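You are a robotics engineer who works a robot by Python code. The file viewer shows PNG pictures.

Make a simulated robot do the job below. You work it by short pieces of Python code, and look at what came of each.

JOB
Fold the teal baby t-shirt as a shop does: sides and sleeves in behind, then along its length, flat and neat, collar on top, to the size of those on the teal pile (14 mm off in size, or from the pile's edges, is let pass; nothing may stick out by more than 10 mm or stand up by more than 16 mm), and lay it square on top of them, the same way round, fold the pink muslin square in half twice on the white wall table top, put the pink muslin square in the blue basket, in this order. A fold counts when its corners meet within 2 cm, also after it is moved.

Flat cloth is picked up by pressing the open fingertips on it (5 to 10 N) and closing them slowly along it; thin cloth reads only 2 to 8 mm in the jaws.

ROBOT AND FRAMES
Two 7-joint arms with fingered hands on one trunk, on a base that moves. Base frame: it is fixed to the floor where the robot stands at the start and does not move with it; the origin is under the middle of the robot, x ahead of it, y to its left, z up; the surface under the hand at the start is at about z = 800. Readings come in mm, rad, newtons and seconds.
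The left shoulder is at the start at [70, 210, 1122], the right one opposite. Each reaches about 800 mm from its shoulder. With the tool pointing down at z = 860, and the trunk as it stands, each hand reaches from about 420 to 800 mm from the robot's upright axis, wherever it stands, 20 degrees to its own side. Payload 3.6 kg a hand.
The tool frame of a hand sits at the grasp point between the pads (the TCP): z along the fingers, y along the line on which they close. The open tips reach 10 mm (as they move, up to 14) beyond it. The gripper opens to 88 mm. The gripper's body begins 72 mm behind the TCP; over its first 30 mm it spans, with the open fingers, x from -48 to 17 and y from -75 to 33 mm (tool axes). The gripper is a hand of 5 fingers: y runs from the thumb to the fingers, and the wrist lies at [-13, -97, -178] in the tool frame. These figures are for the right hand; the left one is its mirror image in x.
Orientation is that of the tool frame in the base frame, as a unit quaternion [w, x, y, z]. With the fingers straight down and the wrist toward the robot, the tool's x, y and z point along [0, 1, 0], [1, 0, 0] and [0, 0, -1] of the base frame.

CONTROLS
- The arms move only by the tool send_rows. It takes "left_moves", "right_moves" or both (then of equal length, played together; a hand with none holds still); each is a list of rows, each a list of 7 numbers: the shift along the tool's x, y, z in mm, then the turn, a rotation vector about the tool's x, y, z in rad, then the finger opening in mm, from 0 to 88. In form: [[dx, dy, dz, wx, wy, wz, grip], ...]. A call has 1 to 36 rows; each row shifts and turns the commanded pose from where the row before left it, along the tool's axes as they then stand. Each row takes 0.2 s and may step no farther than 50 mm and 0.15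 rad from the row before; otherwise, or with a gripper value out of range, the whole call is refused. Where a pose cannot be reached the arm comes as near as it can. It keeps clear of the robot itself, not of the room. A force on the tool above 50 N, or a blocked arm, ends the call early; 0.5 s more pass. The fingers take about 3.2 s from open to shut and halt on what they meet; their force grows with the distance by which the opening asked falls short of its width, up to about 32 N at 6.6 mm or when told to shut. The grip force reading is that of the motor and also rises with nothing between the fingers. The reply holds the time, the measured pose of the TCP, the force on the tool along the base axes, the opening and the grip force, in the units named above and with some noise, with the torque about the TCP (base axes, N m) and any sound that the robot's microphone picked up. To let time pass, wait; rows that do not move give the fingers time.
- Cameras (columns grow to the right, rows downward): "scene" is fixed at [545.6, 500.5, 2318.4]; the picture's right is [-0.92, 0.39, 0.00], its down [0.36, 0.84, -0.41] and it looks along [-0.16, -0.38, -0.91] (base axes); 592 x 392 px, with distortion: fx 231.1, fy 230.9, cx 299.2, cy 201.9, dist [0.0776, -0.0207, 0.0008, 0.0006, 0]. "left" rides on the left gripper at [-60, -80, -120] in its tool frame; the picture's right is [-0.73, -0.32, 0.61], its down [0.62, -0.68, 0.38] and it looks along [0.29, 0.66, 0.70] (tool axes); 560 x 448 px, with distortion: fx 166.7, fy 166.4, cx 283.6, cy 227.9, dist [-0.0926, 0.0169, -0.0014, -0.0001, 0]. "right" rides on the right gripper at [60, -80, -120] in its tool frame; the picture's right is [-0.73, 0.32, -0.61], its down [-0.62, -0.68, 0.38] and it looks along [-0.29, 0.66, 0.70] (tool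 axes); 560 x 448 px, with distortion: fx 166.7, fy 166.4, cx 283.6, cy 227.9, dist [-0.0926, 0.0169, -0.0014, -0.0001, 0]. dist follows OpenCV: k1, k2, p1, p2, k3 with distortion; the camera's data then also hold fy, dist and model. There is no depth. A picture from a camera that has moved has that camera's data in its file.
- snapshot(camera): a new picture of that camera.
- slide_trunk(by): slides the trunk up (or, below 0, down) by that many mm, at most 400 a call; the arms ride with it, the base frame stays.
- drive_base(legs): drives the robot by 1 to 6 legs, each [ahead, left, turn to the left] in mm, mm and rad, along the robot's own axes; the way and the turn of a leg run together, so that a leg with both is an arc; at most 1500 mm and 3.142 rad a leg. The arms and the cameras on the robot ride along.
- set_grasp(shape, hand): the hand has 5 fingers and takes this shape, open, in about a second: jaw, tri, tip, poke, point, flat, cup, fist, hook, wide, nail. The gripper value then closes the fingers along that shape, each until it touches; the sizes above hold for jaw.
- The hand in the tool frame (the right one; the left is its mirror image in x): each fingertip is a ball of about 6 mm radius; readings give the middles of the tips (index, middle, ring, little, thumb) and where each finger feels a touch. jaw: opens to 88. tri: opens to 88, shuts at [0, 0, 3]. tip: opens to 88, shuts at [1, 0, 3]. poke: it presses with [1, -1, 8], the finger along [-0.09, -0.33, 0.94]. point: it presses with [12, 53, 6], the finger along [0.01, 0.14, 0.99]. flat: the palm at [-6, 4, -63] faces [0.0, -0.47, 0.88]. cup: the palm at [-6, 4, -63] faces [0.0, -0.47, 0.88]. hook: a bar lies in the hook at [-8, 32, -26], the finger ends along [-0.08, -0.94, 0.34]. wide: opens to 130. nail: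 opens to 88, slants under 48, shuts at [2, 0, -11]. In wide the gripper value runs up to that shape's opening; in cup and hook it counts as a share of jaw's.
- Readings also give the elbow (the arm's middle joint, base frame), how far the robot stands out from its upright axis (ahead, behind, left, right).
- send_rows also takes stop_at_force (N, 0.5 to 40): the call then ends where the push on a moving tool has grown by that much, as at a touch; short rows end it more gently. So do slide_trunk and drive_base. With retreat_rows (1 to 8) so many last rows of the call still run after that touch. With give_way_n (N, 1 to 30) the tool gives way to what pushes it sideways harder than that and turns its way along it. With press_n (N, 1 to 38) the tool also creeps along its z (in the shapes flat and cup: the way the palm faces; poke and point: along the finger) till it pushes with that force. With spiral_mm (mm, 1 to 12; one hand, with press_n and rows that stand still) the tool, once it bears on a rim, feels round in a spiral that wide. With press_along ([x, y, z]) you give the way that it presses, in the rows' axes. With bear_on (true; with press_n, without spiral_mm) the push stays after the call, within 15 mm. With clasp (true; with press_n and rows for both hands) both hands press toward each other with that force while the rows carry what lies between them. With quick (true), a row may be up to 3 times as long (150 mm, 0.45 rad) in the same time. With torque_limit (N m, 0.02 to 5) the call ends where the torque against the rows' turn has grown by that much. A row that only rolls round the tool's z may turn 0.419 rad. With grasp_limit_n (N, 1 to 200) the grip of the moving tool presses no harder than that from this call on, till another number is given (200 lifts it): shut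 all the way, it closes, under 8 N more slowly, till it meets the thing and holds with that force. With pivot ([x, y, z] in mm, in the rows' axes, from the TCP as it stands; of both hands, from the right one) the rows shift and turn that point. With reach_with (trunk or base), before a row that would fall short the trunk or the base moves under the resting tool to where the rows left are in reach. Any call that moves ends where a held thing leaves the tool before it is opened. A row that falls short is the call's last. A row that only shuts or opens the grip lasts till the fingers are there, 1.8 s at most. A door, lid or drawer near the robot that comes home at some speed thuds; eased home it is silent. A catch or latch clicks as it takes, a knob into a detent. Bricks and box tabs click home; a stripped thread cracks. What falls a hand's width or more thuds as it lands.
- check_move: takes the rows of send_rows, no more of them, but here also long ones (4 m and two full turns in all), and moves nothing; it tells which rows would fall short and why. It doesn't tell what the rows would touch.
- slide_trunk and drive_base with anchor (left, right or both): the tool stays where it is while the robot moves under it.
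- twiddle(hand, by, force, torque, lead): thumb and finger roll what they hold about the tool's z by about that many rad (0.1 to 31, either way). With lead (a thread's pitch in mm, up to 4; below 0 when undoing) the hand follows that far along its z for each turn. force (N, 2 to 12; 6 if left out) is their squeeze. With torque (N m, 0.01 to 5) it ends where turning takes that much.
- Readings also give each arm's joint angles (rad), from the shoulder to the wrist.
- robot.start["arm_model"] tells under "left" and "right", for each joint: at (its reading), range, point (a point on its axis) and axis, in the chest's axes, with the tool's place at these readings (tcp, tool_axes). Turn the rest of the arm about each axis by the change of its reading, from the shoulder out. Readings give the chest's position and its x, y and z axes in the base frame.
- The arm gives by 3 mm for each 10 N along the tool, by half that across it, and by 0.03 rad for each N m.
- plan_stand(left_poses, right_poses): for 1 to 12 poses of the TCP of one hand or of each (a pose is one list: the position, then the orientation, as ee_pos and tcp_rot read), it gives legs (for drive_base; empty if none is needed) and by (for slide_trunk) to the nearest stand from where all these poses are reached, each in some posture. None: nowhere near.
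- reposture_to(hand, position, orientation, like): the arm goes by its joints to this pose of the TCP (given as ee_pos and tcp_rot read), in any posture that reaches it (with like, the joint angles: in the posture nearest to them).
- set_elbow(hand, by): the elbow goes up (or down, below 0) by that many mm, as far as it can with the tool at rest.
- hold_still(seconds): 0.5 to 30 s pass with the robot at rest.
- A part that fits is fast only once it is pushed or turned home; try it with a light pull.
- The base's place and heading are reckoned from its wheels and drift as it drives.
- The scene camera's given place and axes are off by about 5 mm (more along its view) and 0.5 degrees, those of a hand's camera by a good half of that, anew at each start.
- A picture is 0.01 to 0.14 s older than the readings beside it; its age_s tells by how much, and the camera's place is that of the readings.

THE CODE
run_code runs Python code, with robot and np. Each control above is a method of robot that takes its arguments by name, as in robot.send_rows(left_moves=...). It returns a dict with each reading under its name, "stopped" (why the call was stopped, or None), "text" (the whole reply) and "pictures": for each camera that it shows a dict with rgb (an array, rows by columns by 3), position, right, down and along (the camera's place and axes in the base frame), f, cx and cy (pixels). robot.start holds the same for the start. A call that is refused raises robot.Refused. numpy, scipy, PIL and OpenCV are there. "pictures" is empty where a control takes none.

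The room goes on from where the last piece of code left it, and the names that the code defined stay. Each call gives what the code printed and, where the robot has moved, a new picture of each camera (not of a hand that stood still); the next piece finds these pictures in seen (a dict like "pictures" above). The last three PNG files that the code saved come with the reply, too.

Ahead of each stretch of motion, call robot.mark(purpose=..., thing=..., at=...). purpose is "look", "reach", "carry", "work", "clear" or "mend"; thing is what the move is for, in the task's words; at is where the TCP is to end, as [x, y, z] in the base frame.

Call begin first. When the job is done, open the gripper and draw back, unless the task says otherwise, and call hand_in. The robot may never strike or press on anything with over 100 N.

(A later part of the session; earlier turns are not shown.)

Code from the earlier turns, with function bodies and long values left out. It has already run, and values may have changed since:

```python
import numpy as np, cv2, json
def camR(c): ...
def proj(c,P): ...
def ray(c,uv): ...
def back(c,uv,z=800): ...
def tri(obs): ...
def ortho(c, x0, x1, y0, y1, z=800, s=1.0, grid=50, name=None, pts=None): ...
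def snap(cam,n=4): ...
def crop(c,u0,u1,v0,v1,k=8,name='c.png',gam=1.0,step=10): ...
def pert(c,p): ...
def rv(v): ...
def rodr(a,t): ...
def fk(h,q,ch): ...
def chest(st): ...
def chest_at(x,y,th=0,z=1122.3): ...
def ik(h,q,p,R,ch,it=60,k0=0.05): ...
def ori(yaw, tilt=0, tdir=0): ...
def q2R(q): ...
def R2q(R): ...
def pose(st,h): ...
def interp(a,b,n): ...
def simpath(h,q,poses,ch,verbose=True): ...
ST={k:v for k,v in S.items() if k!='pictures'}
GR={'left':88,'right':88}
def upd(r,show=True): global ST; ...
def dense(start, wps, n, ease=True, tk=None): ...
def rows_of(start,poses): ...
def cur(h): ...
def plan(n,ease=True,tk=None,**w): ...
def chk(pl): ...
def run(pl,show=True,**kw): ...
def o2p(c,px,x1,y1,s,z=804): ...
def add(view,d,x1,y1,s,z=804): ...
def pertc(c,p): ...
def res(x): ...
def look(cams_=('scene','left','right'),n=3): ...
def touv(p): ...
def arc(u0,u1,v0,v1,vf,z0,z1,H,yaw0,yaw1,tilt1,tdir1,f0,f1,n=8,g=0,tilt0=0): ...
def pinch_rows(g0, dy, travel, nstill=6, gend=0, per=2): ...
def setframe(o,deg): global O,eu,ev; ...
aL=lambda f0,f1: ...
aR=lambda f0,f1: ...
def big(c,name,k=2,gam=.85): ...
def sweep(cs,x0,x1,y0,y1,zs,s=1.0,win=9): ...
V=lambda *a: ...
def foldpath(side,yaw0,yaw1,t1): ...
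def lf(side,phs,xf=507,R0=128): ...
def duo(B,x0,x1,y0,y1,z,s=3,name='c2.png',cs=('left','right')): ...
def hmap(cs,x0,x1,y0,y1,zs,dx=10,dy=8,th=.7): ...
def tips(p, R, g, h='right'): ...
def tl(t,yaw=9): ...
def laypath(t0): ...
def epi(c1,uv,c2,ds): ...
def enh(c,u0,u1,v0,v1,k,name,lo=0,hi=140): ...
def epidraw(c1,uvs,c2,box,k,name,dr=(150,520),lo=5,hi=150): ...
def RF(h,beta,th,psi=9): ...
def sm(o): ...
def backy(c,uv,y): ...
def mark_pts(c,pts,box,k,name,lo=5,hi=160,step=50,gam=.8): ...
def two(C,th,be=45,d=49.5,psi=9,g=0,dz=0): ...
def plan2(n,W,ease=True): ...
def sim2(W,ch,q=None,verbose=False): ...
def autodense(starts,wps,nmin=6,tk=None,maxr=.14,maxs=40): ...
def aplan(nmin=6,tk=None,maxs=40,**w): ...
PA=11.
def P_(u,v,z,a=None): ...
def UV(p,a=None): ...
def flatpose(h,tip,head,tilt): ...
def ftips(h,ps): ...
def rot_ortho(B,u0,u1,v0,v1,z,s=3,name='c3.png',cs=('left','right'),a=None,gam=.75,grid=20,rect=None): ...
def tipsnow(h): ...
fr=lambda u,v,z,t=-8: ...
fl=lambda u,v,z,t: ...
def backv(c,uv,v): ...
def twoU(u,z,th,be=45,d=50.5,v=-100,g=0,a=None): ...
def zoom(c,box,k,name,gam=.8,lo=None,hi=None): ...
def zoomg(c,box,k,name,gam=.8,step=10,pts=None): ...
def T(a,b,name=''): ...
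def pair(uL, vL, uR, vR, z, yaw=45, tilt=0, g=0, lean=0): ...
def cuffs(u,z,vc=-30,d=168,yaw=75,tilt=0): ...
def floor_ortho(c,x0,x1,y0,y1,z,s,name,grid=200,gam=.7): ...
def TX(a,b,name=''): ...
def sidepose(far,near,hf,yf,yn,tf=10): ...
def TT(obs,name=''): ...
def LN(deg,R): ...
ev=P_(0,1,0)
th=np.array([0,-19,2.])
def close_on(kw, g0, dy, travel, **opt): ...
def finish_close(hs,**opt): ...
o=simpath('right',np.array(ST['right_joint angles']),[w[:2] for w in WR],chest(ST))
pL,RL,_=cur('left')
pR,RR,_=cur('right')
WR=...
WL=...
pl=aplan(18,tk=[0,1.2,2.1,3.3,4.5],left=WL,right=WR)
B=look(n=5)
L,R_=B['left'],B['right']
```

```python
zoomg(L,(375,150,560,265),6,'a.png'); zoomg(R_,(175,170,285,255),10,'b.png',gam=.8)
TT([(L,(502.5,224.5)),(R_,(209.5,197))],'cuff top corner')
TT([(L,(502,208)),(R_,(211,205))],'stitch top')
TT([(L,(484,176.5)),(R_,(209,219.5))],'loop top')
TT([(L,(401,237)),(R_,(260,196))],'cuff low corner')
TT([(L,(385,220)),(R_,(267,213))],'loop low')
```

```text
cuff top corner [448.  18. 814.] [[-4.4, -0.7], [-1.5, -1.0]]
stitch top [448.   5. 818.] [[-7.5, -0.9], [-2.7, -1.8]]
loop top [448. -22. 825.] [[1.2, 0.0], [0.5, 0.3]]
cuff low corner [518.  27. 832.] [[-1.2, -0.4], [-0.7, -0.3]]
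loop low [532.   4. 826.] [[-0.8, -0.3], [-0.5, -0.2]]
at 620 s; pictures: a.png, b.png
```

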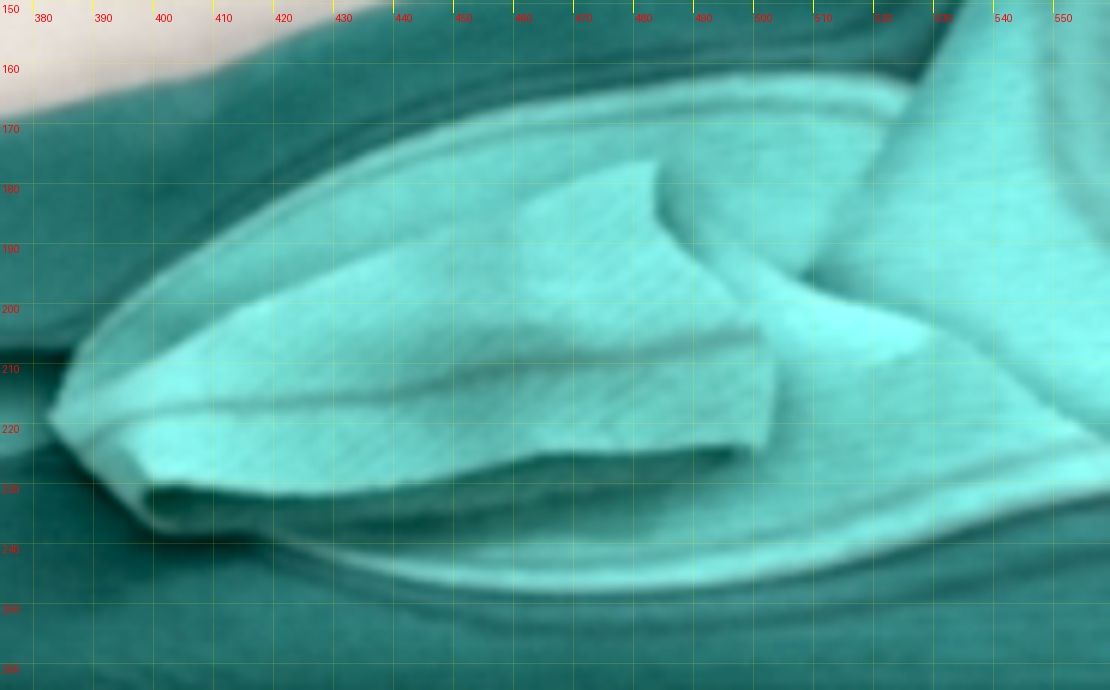

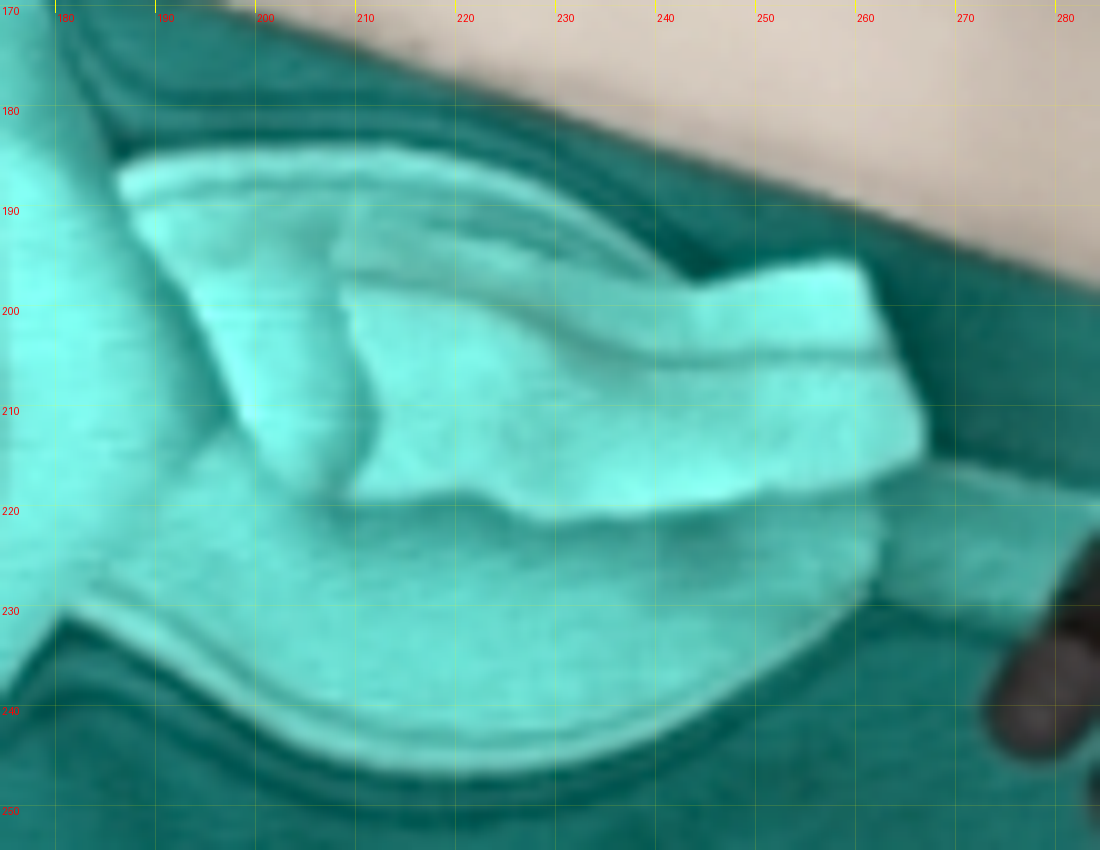

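```python
TT([(L,(502.5,224.5)),(R_,(209,190.5))],'cuff top corner')
TT([(L,(465,225)),(R_,(228,194))],'edge mid')
Rs=LN(-12,ori(PA-85))
t2=P_(461,30,815)-Rs@th; print(UV(t2))
pl=aplan(12,left=[(P_(520,35,880),LN(-6,ori(PA-72)),24),(t2+V(0,0,26),Rs,24)],right=[(P_(580,-110,895),ori(PA+50,4,PA),28),(P_(670,-105,890),ori(PA+45,10,PA),28)])
pl['left']+=dense(pl['left'][-1],[(t2,Rs,24)],5); pl['right']+=[pl['right'][-1]]*5
chk(pl)
robot.mark(purpose='mend',thing='left sleeve of the teal baby t-shirt',at=[float(x) for x in t2])
r=run(pl)
B=look(n=2,cams_=('left',)); zoomg(B['left'],(230,170,390,330),6,'a.png')
r=robot.send_rows(left_moves=pinch_rows(24,-1,11,nstill=0,per=2),grasp_limit_n=8); upd(r); finish_close(['left'])
print(UV(cur('left')[0]))
B=look(n=2,cams_=('left',)); zoomg(B['left'],(230,170,390,330),6,'b.png')
```

```text
cuff top corner [448.  22. 821.] [[0.7, 0.1], [0.2, 0.2]]
edge mid [470.  21. 827.] [[-1.4, -0.3], [-0.6, -0.4]]
[462.7  11.9 820.9]
left_moves max step 21.7 rot 0.084
right_moves max step 26.0 rot 0.039
every row is in reach
left fingertips at the last pose, as now bent (base frame): [[453.0, 80.0, 821.0], [466.0, 84.0, 821.0], [481.0, 88.0, 824.0], [492.0, 92.0, 834.0], [448.0, 119.0, 814.0]]
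right fingertips at the last pose, as now bent (base frame): [[685.0, 43.0, 887.0], [696.0, 35.0, 890.0], [707.0, 28.0, 895.0], [717.0, 22.0, 906.0], [667.0, 8.0, 884.0]]
t 623.9 stopped None
  left [452.1, 100.4, 820.5] F [0.9, 0.0, 1.5] open 25.5 ff 0.0 elbow [197.0, 409.0, 993.0]
  right [677.3, 23.7, 889.6] F [-0.4, 0.0, 0.7] open 25.2 ff 0.1 elbow [441.0, -310.0, 1094.0]
  err left [ 0.2  0.4 -0.4] deg 0.3
  err right [-0.4 -1.1 -0.4] deg 0.5
t 626.6 stopped None
  left [449.0, 110.2, 818.1] F [0.8, -1.0, 0.5] open 6.5 ff 8.0 elbow [192.0, 415.0, 999.0]
  right [677.3, 23.7, 889.6] F [-0.4, -0.1, 0.8] open 25.2 ff 0.1 elbow [441.0, -310.0, 1094.0]
[461.8  22.5 818.1]
at 627 s; pictures: scene, right, left, a.png, b.png
```

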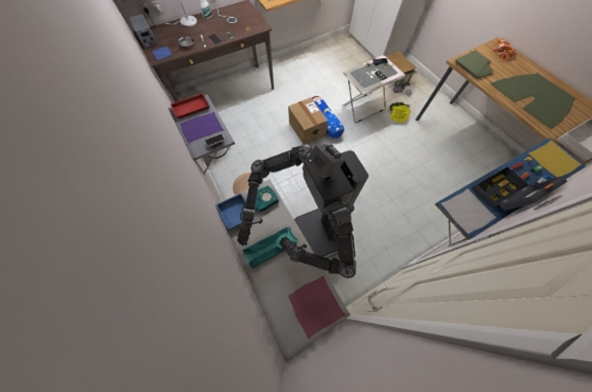

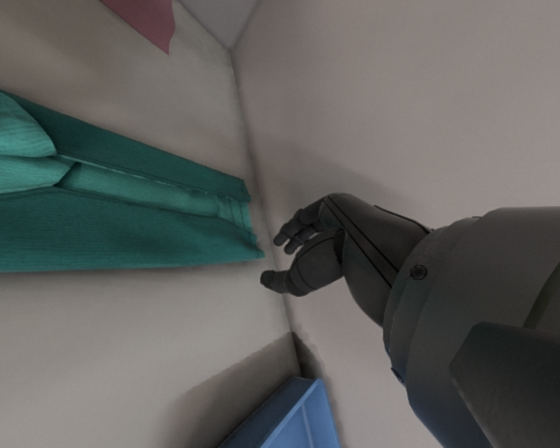

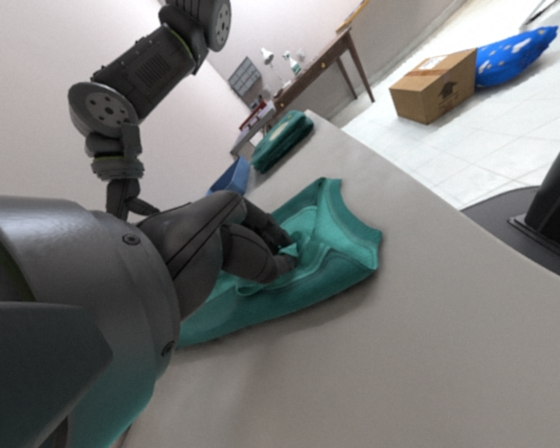

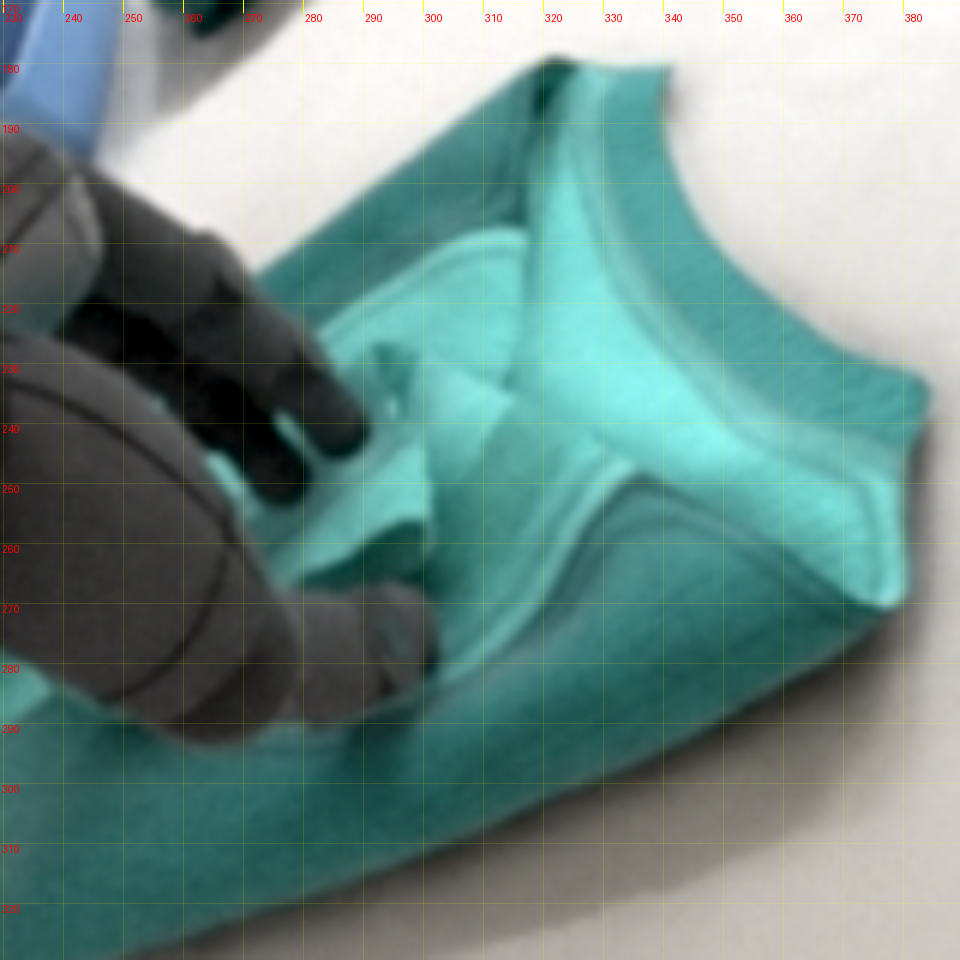

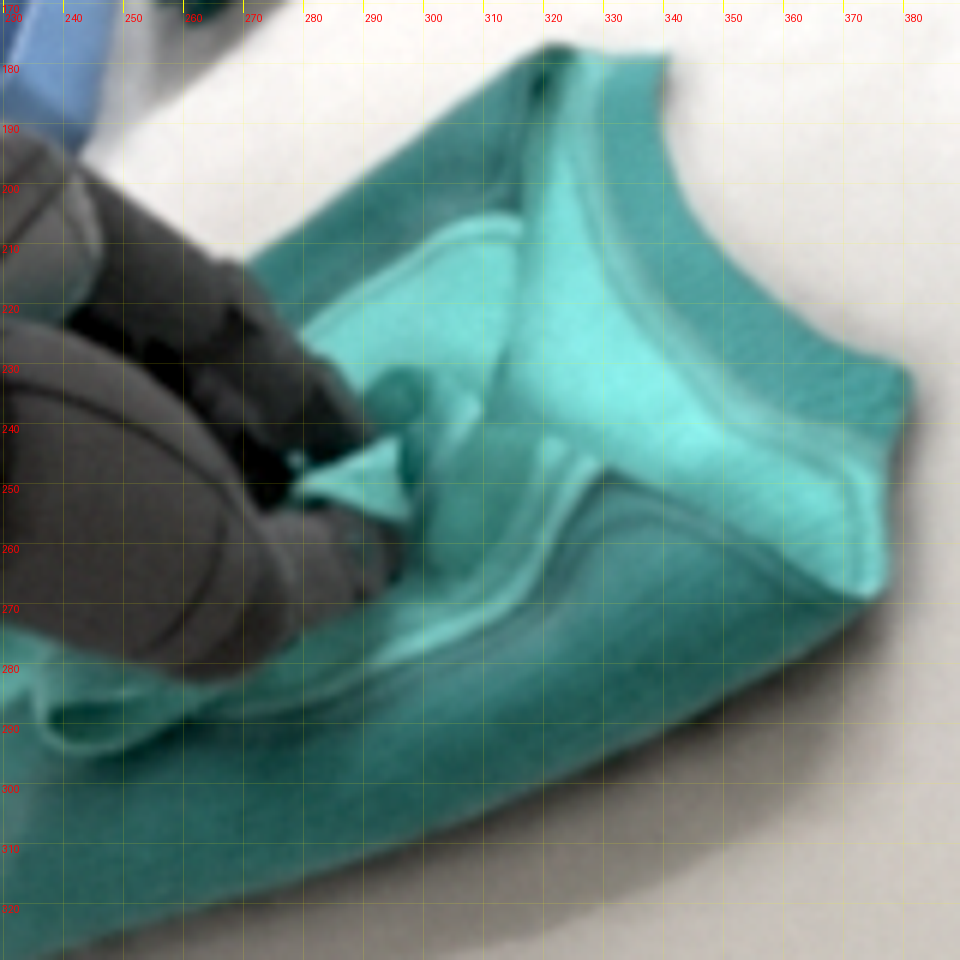

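```python
WL=[(P_(461.5,15,838),LN(-8,ori(PA-82)),0),(P_(461,-12,858),LN(3,ori(PA-76)),0),(P_(460,-36,851),LN(15,ori(PA-70)),0),(P_(460,-52,828),LN(25,ori(PA-63)),0)]
pl=aplan(14,left=WL); chk(pl)
```

```text
left_moves max step 13.7 rot 0.106
left hand would fall short: row 8, 9, 10, 11, 12 (row 8: joint 6, 7 at its end (1 is at the shoulder); short by 6.0 mm and 0.052 rad; another posture of the arm reaches the last pose; with reach_with the robot looks for a place from which the rows are in reach)
left fingertips at the last pose, as now bent (base frame): [[462.0, 29.0, 820.0], [474.0, 38.0, 824.0], [483.0, 49.0, 830.0], [495.0, 50.0, 841.0], [459.0, 40.0, 828.0]]
at 627 s; pictures: scene
```

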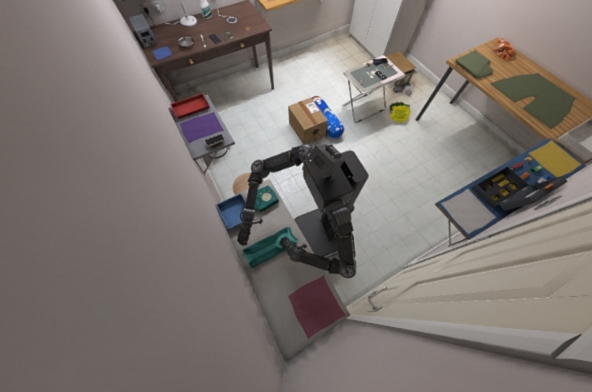

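```python
print(ST['left_joint angles'],ST['right_joint angles'])
for ln,yw in ((5,-75),(10,-80),(15,-85),(0,-65)):
    WL=[(P_(461.5,15,838),LN(-10,ori(PA-84)),0),(P_(461,-12,858),LN((ln-12)/2,ori(PA+(yw-85)/2)),0),(P_(460,-36,851),LN(ln-4,ori(PA+yw)),0),(P_(460,-52,828),LN(ln,ori(PA+yw)),0)]
    pl=aplan(12,left=WL); print(ln,yw); chk(pl)
```

```text
[-0.007, 0.843, -0.525, 2.072, -1.857, 0.887, 2.339] [1.14, 0.379, -1.452, 1.459, 0.929, -0.74, 0.178]
5 -75
left_moves max step 14.3 rot 0.064
every row is in reach
left fingertips at the last pose, as now bent (base frame): [[460.0, 27.0, 823.0], [473.0, 35.0, 825.0], [485.0, 45.0, 827.0], [497.0, 47.0, 838.0], [459.0, 41.0, 827.0]]
10 -80
left_moves max step 13.8 rot 0.070
every row is in reach
left fingertips at the last pose, as now bent (base frame): [[459.0, 28.0, 823.0], [473.0, 34.0, 824.0], [485.0, 43.0, 827.0], [498.0, 43.0, 837.0], [459.0, 41.0, 827.0]]
15 -85
left_moves max step 13.2 rot 0.085
every row is in reach
left fingertips at the last pose, as now bent (base frame): [[458.0, 29.0, 822.0], [472.0, 33.0, 824.0], [486.0, 41.0, 826.0], [498.0, 39.0, 837.0], [460.0, 41.0, 828.0]]
0 -65
left_moves max step 14.1 rot 0.087
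every row is in reach
left fingertips at the last pose, as now bent (base frame): [[462.0, 27.0, 824.0], [474.0, 37.0, 825.0], [484.0, 49.0, 826.0], [494.0, 54.0, 837.0], [459.0, 40.0, 826.0]]
at 627 s; pictures: scene
```

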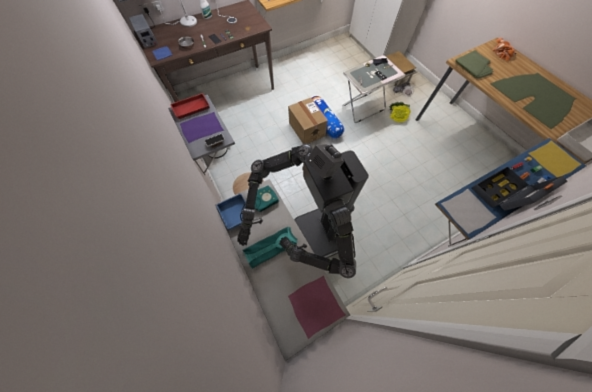

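```python
ln,yw=15,-82
WL=[(P_(461.5,15,838),LN(-10,ori(PA-84)),0),(P_(461,-12,858),LN(1,ori(PA-83)),0),(P_(460,-36,851),LN(ln-4,ori(PA+yw)),0),(P_(460,-52,827),LN(ln,ori(PA+yw)),0)]
pl=aplan(14,left=WL); chk(pl)
r=run(pl)
B=look(n=3); big(B['left'],'a.png',gam=.8); big(B['right'],'b.png',gam=.8)
```

```text
left_moves max step 11.9 rot 0.076
every row is in reach
left fingertips at the last pose, as now bent (base frame): [[459.0, 28.0, 821.0], [473.0, 34.0, 823.0], [486.0, 42.0, 825.0], [498.0, 41.0, 836.0], [460.0, 41.0, 826.0]]
t 630.2 stopped None
  left [462.6, 37.7, 825.3] F [0.1, 0.3, 1.9] open 6.5 ff 7.7 elbow [308.0, 335.9, 977.0]
  right [677.4, 23.4, 889.6] F [-0.7, -0.4, 0.7] open 25.2 ff 0.1 elbow [441.0, -310.0, 1094.0]
  err left [ 1.1  1.  -1.7] deg 0.1
at 630 s; pictures: scene, left, a.png, b.png
```

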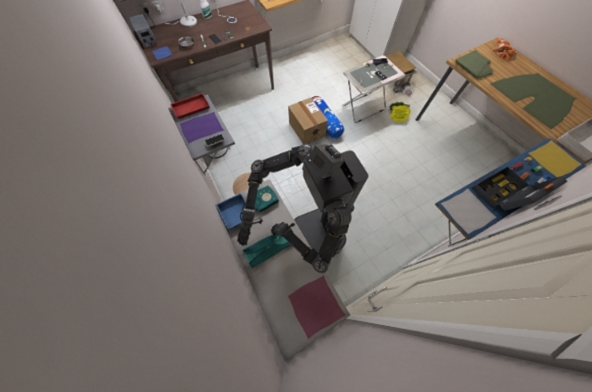

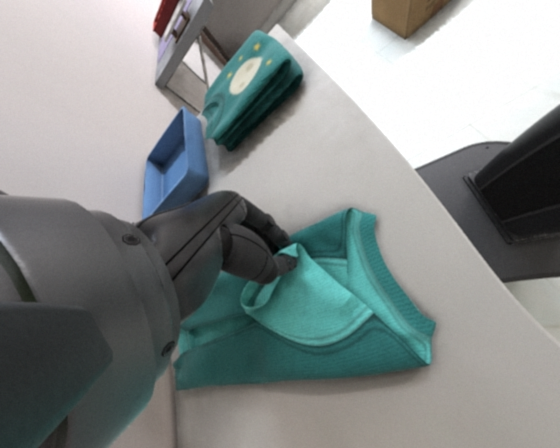

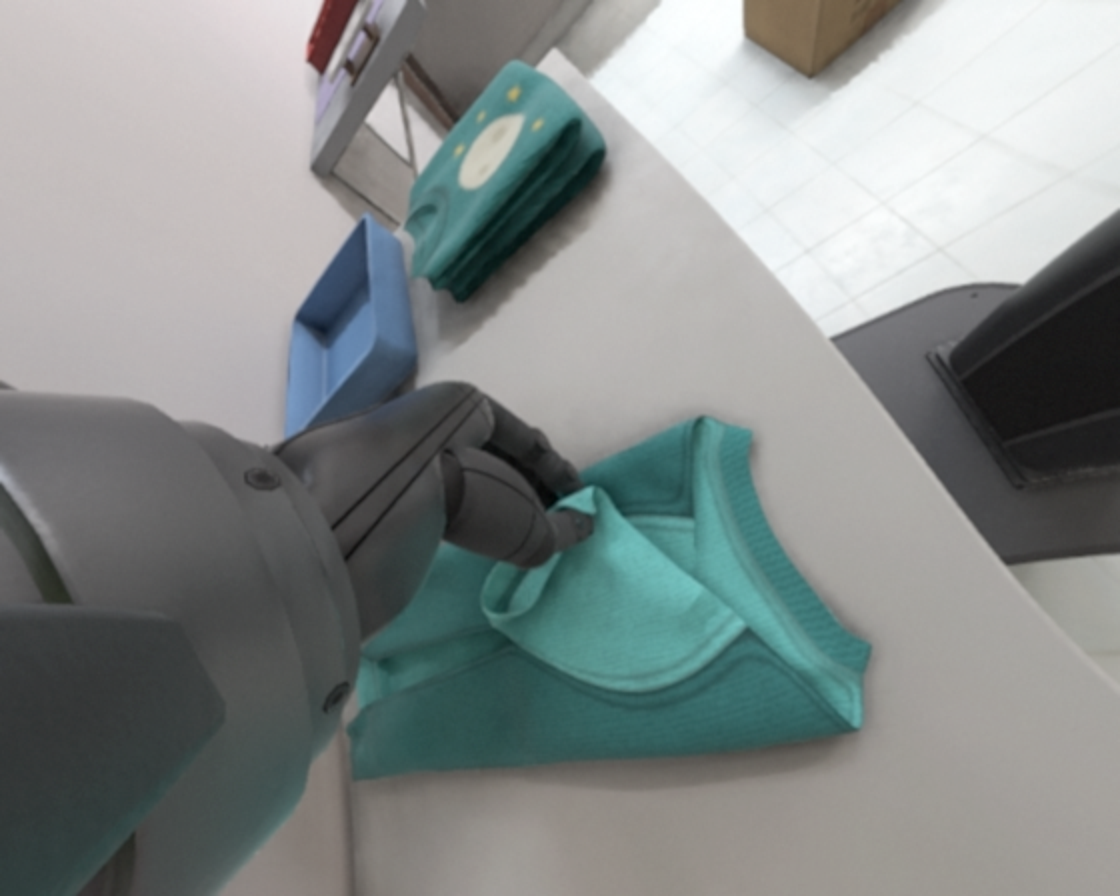

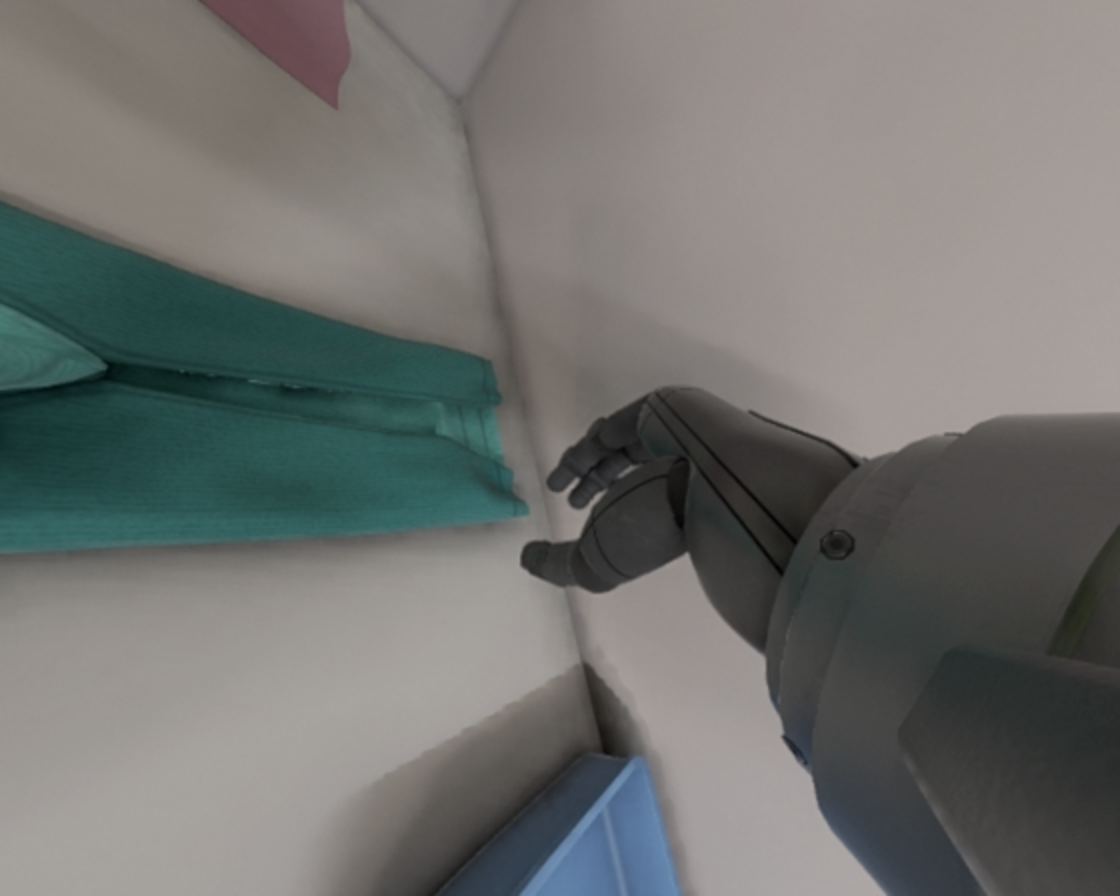

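```python
import inspect
print(ST.keys())
print(cur('left'),cur('right'),GR)
B=look(['scene','left','right'],3)
big(B['scene'],'s.png')
```

```text
dict_keys(['stopped', 'text', 't', 'left_ee_pos', 'left_tcp_rot', 'left_contact_force', 'left_ft_torque', 'left_opening', 'left_finger_force', 'left_shape', 'left_fingertips', 'left_joint angles', 'left_elbow', 'right_ee_pos', 'right_tcp_rot', 'right_contact_force', 'right_ft_torque', 'right_opening', 'right_finger_force', 'right_shape', 'right_fingertips', 'right_joint angles', 'right_elbow', 'trunk travel left (down, up)', 'robot x, y, heading', 'stands out', 'chest position', 'chest axes', 'arm_model', "left joints allow a turn about the tool's z of", "right joints allow a turn about the tool's z of", 'left_mean force', 'right_mean force', 'left_still pressing with', 'right_still pressing with', 'stopped in row 5 (left hand)', 'right hand out of reach, approached as far as the arm can', 'left hand out of reach, approached as far as the arm can', 'stopped in row 4 (right hand)'])
(array([462.6,  37.7, 825.3]), array([[ 0.9,  0.3, -0.1],
       [ 0.3, -0.9,  0.3],
       [ 0. , -0.3, -1. ]]), 0.0) (array([677.4,  23.4, 889.6]), array([[-0.8,  0.6,  0.2],
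       [ 0.6,  0.8,  0. ],
       [-0.1,  0.1, -1. ]]), 28.0) {'left': 0.0, 'right': 28.0}
at 630 s; pictures: s.png
```

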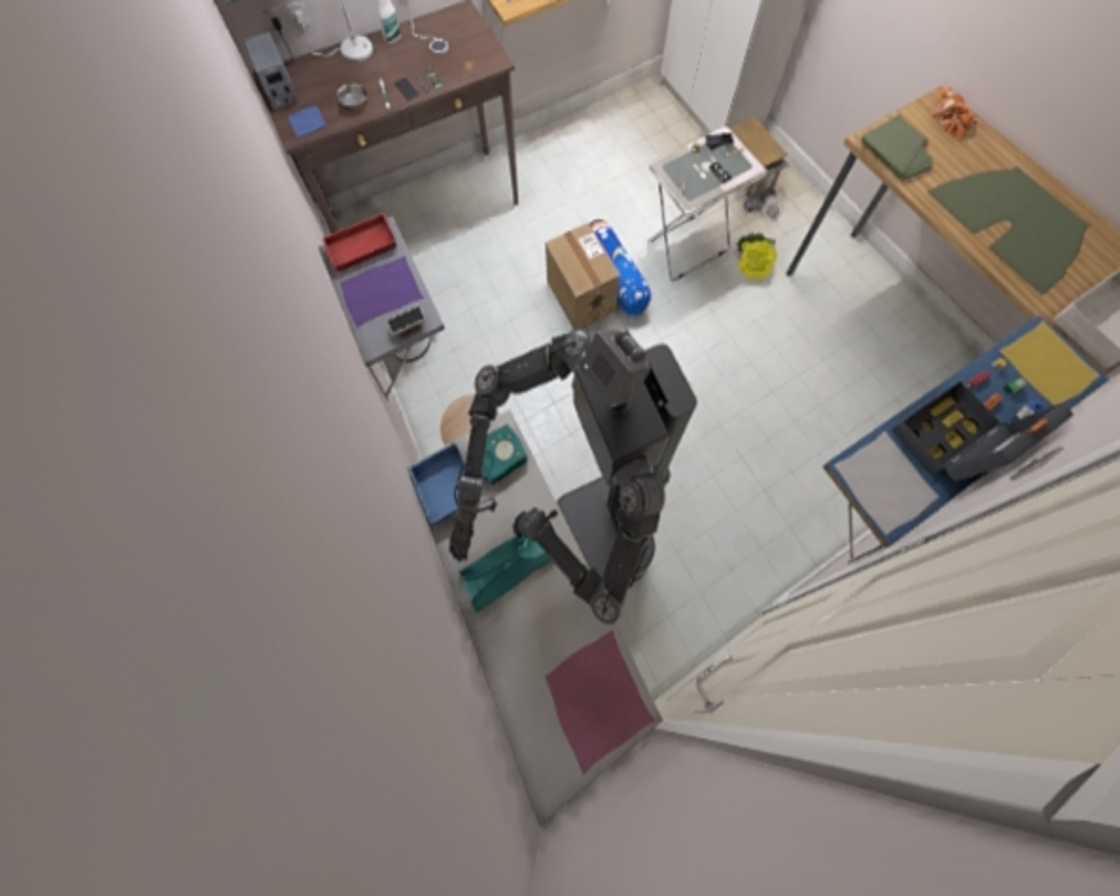

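```python
big(B['left'],'l.png'); big(B['right'],'r.png')
rot_ortho(B,340,760,-160,130,808,s=2,name='o.png')
```

```text
at 630 s; pictures: l.png, r.png, o.png
```

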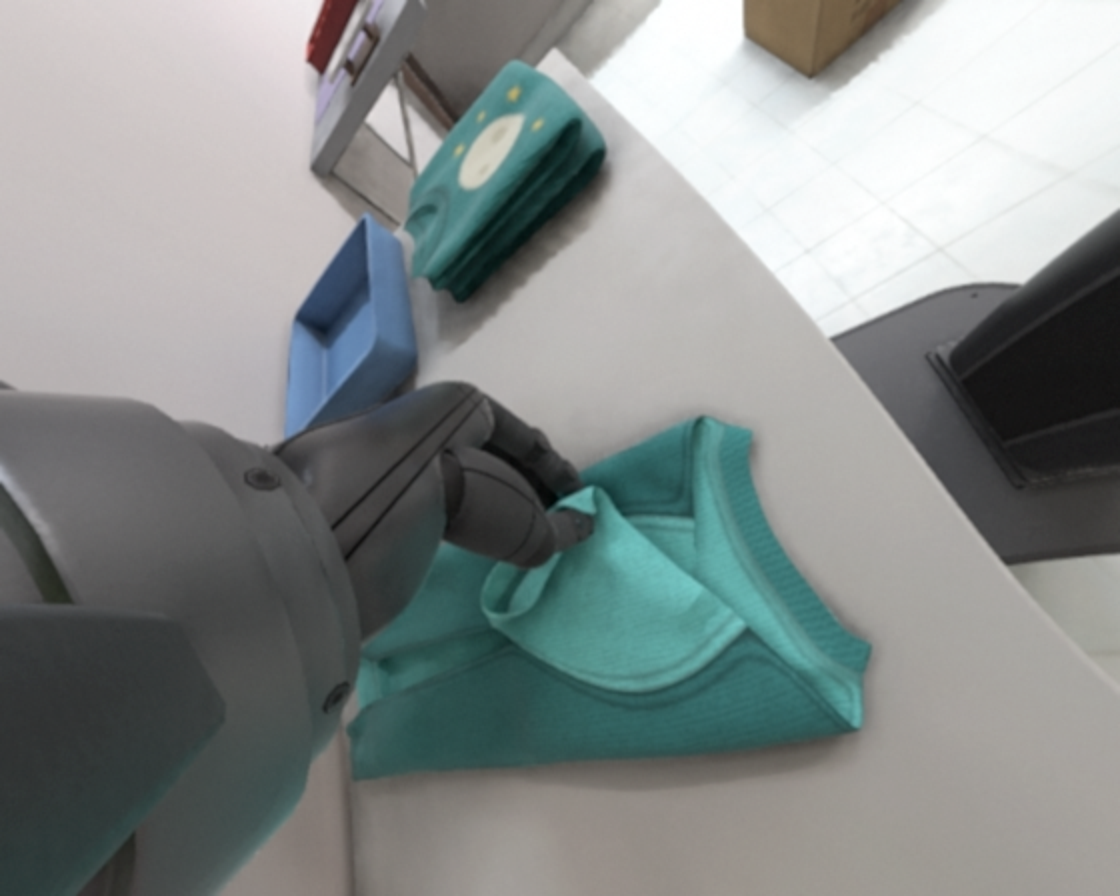

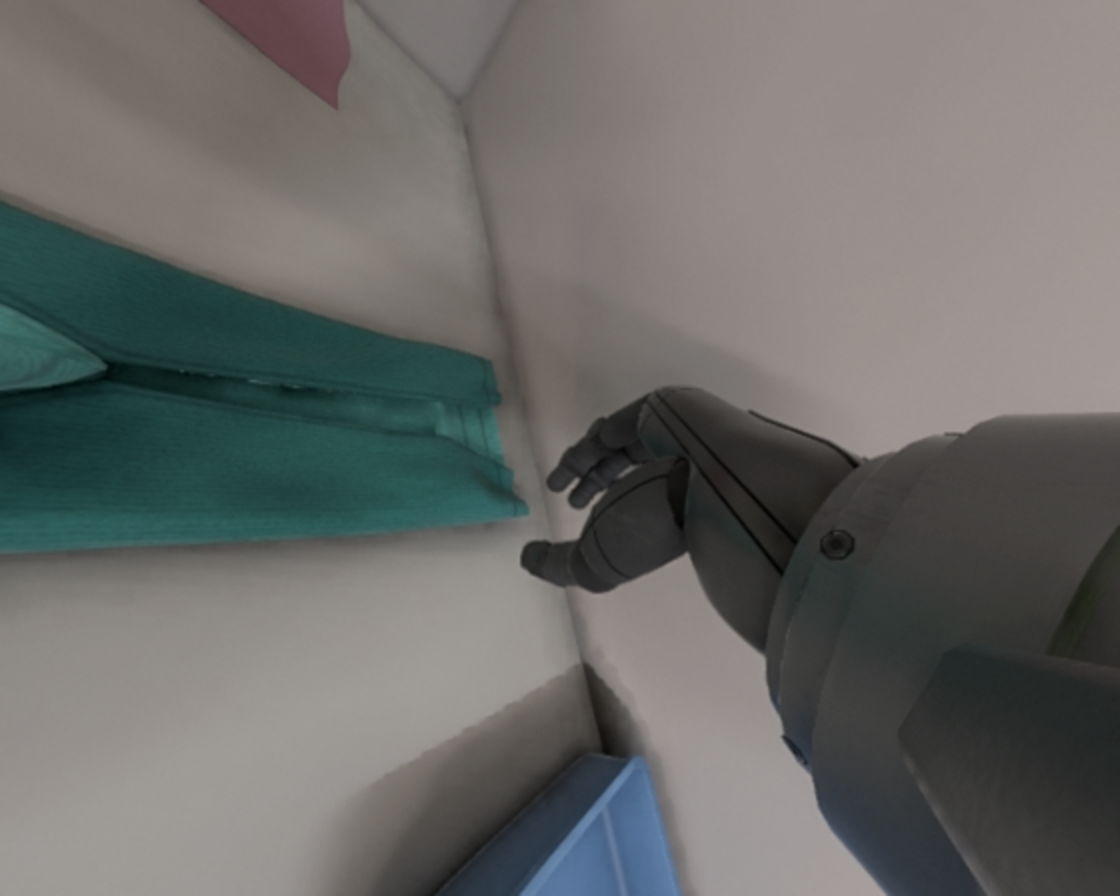

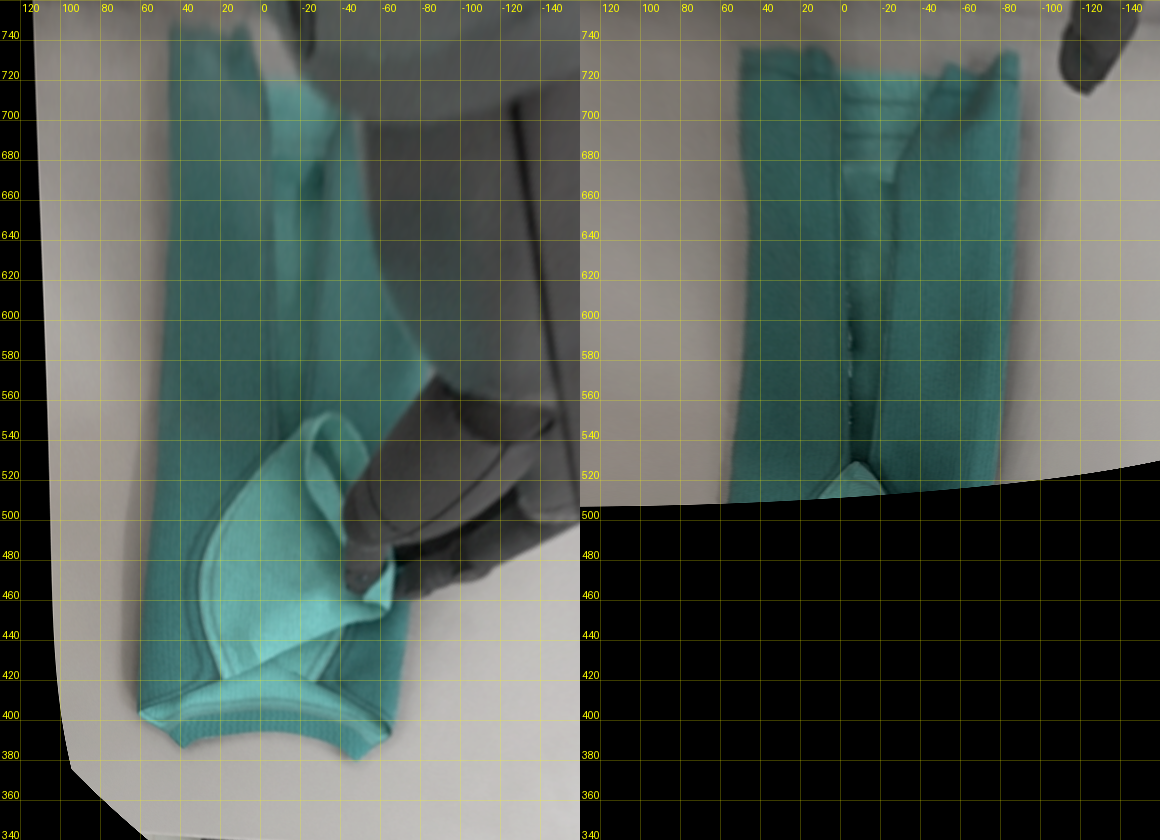

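```python
zoomg(B['left'],(215,185,445,395),5,'z.png')
print(ST['left_joint angles'],ST['left_elbow'],ST['left_contact_force'],tipsnow('left'))
for j in robot.start['arm_model']['left']['joints'] if isinstance(robot.start['arm_model']['left'],dict) and 'joints' in robot.start['arm_model']['left'] else []:
    print(j['range'])
print(robot.start['arm_model']['left'].keys() if isinstance(robot.start['arm_model']['left'],dict) else robot.start['arm_model']['left'])
```

```text
[0.473, 0.552, -0.997, 2.065, -2.416, 1.417, 3.012] [308.0, 335.9, 977.0] [0.1, 0.3, 1.9] [[456.3, -58.2, 820.1], [471.5, -56.9, 821.9], [485.5, -51.8, 824.2], [497.2, -53.3, 834.9], [460.0, -47.5, 824.9]]
dict_keys(['at', 'range', 'point', 'axis', 'slides', 'tcp', 'tool_axes'])
at 630 s; pictures: z.png
```

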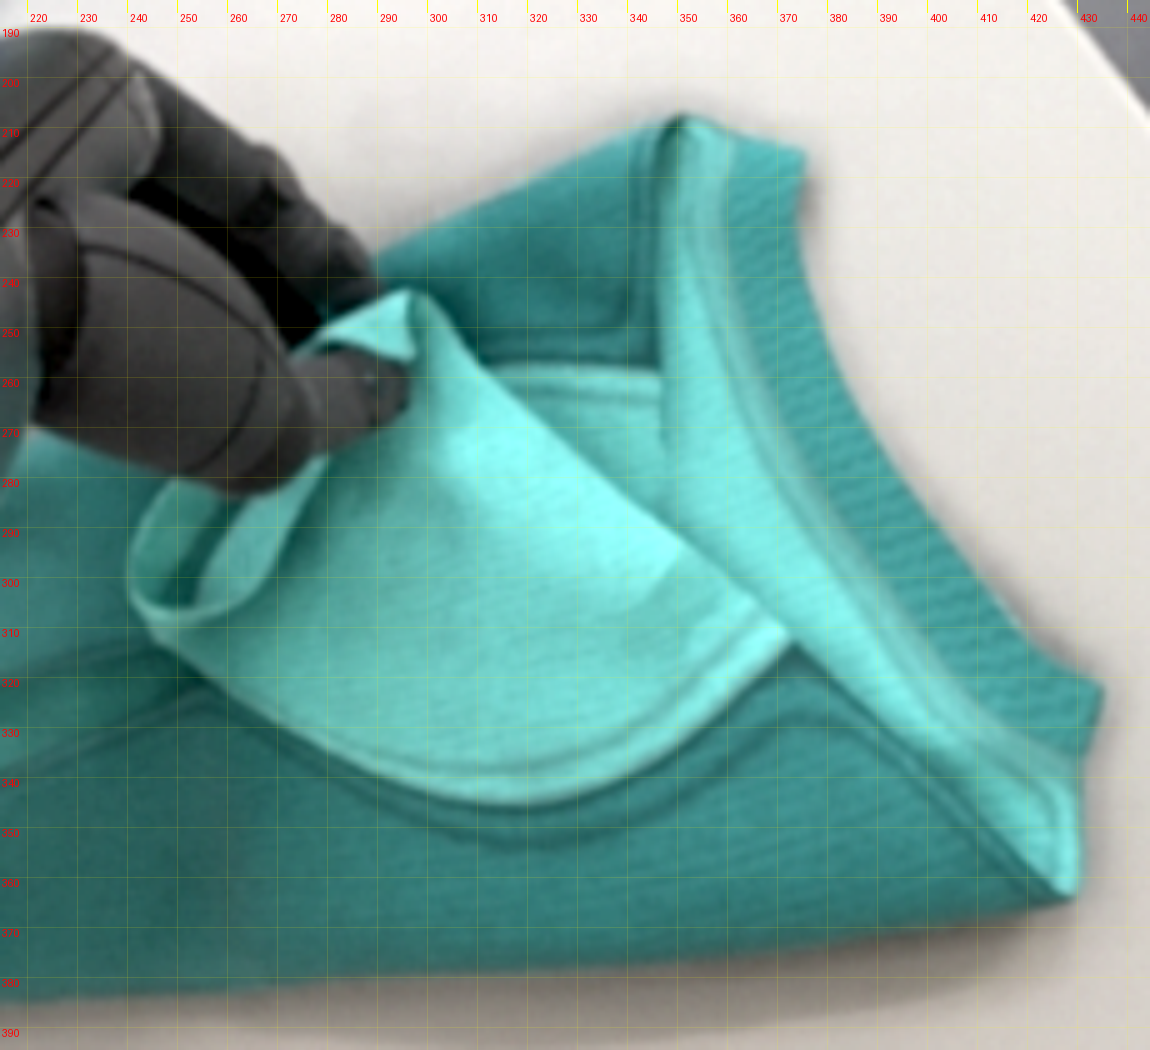

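```python
print(robot.start['arm_model']['left']['range'])
print(UV(cur('left')[0]))
R0=LN(15,ori(PA-82)); R1=LN(3,ori(PA-82))
W=[(P_(461,-53,828),R0,20),(P_(463,-60,827),R1,42),(P_(463,-60,820),R1,42)]
for w in W: print(UV(tips(*w,'left')).round(0).tolist())
pl=aplan(10,left=W); chk(pl)
o=simpath('left',np.array(ST['left_joint angles']),[w[:2] for w in W],chest(ST))
```

```text
[[-1.15192, 2.96706], [-0.40143, 2.56563], [-2.56563, 2.56563], [0.03491, 2.51327], [-2.86234, 2.86234], [-1.41372, 1.41372], [-3.00197, 3.00197]]
[461.3 -51.3 825.3]
[[459.0, -68.0, 820.0], [472.0, -66.0, 821.0], [486.0, -66.0, 824.0], [499.0, -68.0, 835.0], [459.0, -36.0, 831.0]]
[[462.0, -87.0, 822.0], [475.0, -85.0, 822.0], [489.0, -85.0, 825.0], [502.0, -84.0, 836.0], [459.0, -32.0, 827.0]]
[[462.0, -87.0, 815.0], [475.0, -85.0, 815.0], [489.0, -85.0, 818.0], [502.0, -84.0, 829.0], [459.0, -32.0, 820.0]]
left_moves max step 3.5 rot 0.045
left hand would fall short: row 2 (row 2: joint 6, 7 at its end (1 is at the shoulder); short by 4.0 mm and 0.0 rad; another posture of the arm reaches the last pose; with reach_with the robot looks for a place from which the rows are in reach)
left fingertips at the last pose, as now bent (base frame): [[463.0, 21.0, 818.0], [476.0, 25.0, 819.0], [489.0, 34.0, 820.0], [501.0, 36.0, 831.0], [463.0, 33.0, 820.0]]
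left [463.  36. 828.] err 15.2 q [0.47, 0.54, -0.99, 2.06, -2.42, 1.39, 2.98] marg 0.02 elbow [310. 334. 976.]
left [466.  29. 827.] err 0.0 q [0.33, 0.59, -0.85, 2.08, -2.35, 1.22, 2.88] marg 0.12 elbow [274. 347. 966.]
left [466.  29. 820.] err 0.0 q [0.29, 0.56, -0.82, 2.06, -2.37, 1.23, 2.84] marg 0.16 elbow [267. 341. 960.]
at 630 s; pictures: scene
```

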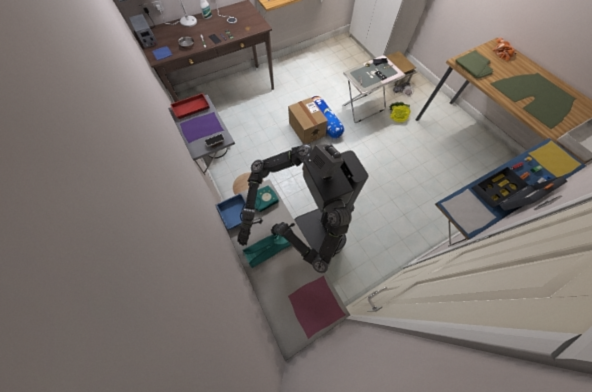

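```python
Rc=cur('left')[1]
R0=LN(9,ori(PA-82)); R1=LN(3,ori(PA-82))
W=[(P_(461,-53,828),R0,20),(P_(463,-60,827),R1,42)]
pl=plan(9,ease=False,left=W); chk(pl)
```

```text
left_moves max step 2.1 rot 0.026
every row is in reach
left fingertips at the last pose, as now bent (base frame): [[463.0, 20.0, 824.0], [476.0, 25.0, 826.0], [489.0, 34.0, 827.0], [501.0, 36.0, 838.0], [463.0, 33.0, 827.0]]
at 630 s; pictures: scene
```

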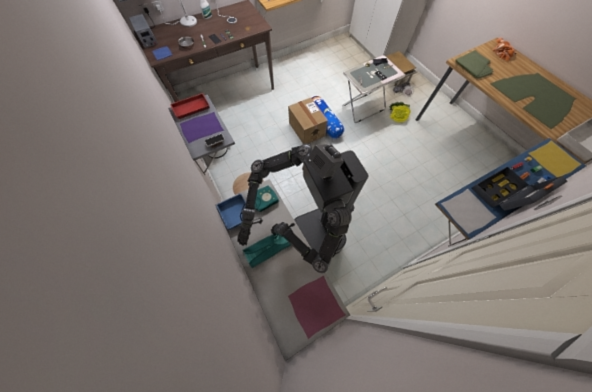

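```python
robot.mark(purpose='clear',thing='left sleeve of the teal baby t-shirt',at=P_(463,-60,827).round().tolist())
run(pl)
B=look(['left'],3); zoomg(B['left'],(190,170,445,395),4,'z.png'); print(tipsnow('left'))
```

```text
t 632.7 stopped None
  left [465.2, 29.1, 828.2] F [0.3, 0.3, 0.7] open 40.8 ff 0.0 elbow [283.0, 356.0, 976.0]
  right [677.3, 23.4, 889.6] F [-0.4, -0.3, 0.3] open 25.2 ff 0.0 elbow [441.0, -310.0, 1094.0]
  err left [-0.7 -0.3  1.2] deg 0.4
[[461.3, -88.2, 824.0], [476.3, -85.3, 823.3], [489.0, -83.9, 826.9], [501.8, -84.4, 836.6], [458.5, -32.7, 827.7]]
at 633 s; pictures: scene, left, z.png
```

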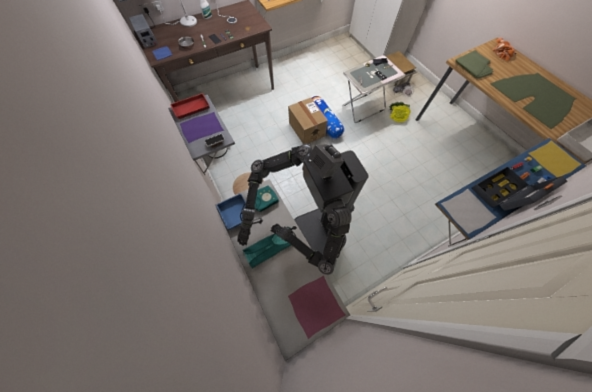

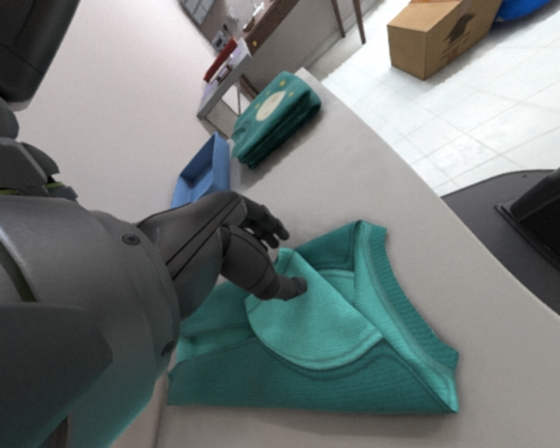

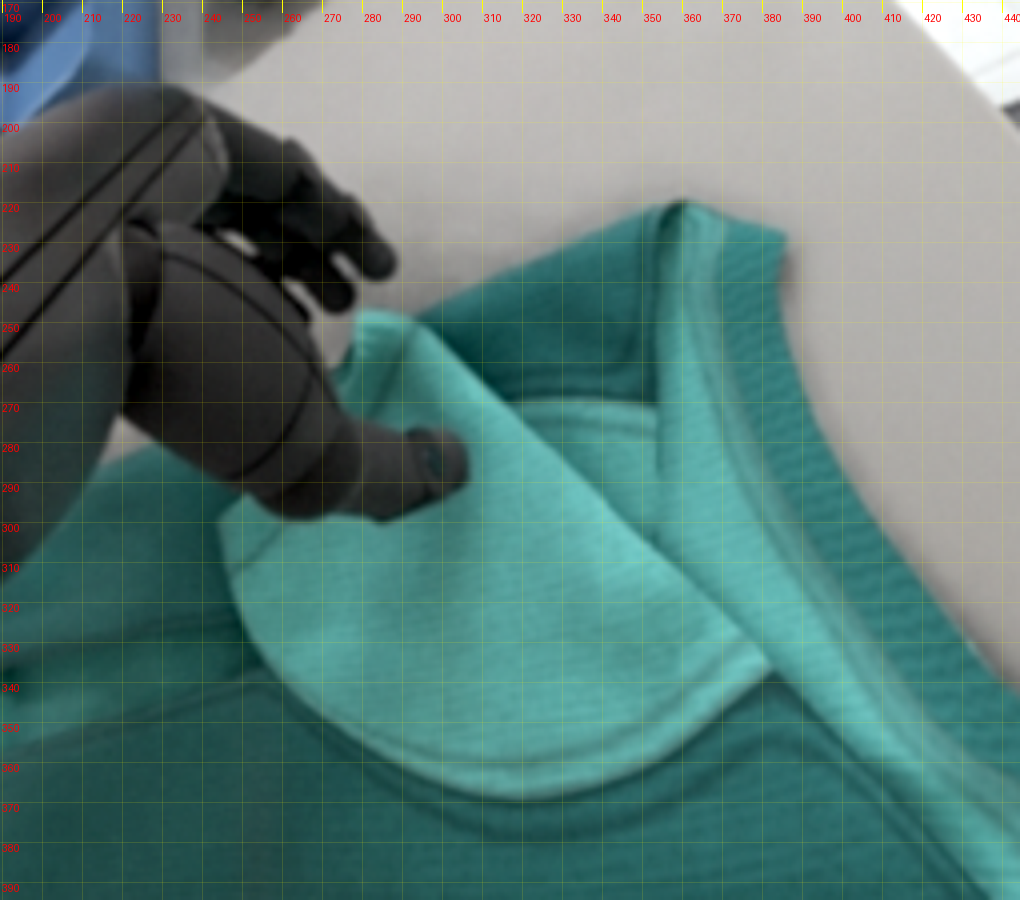

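```python
B=look(['left','right','scene'],4)
rot_ortho(B,360,600,-130,100,[815,815],s=2.5,name='o.png')
for z in (808,815,822): print(z,UV(back(B['left'],np.array([279,248.]),z)).round(),UV(back(B['left'],np.array([244,300.]),z)).round())
zoomg(B['scene'],(220,200,310,290),10,'z.png')
```

```text
808 [[481. -86. 808.]] [[548. -49. 808.]]
815 [[477. -81. 815.]] [[540. -47. 815.]]
822 [[473. -77. 822.]] [[533. -44. 822.]]
at 633 s; pictures: o.png, z.png
```

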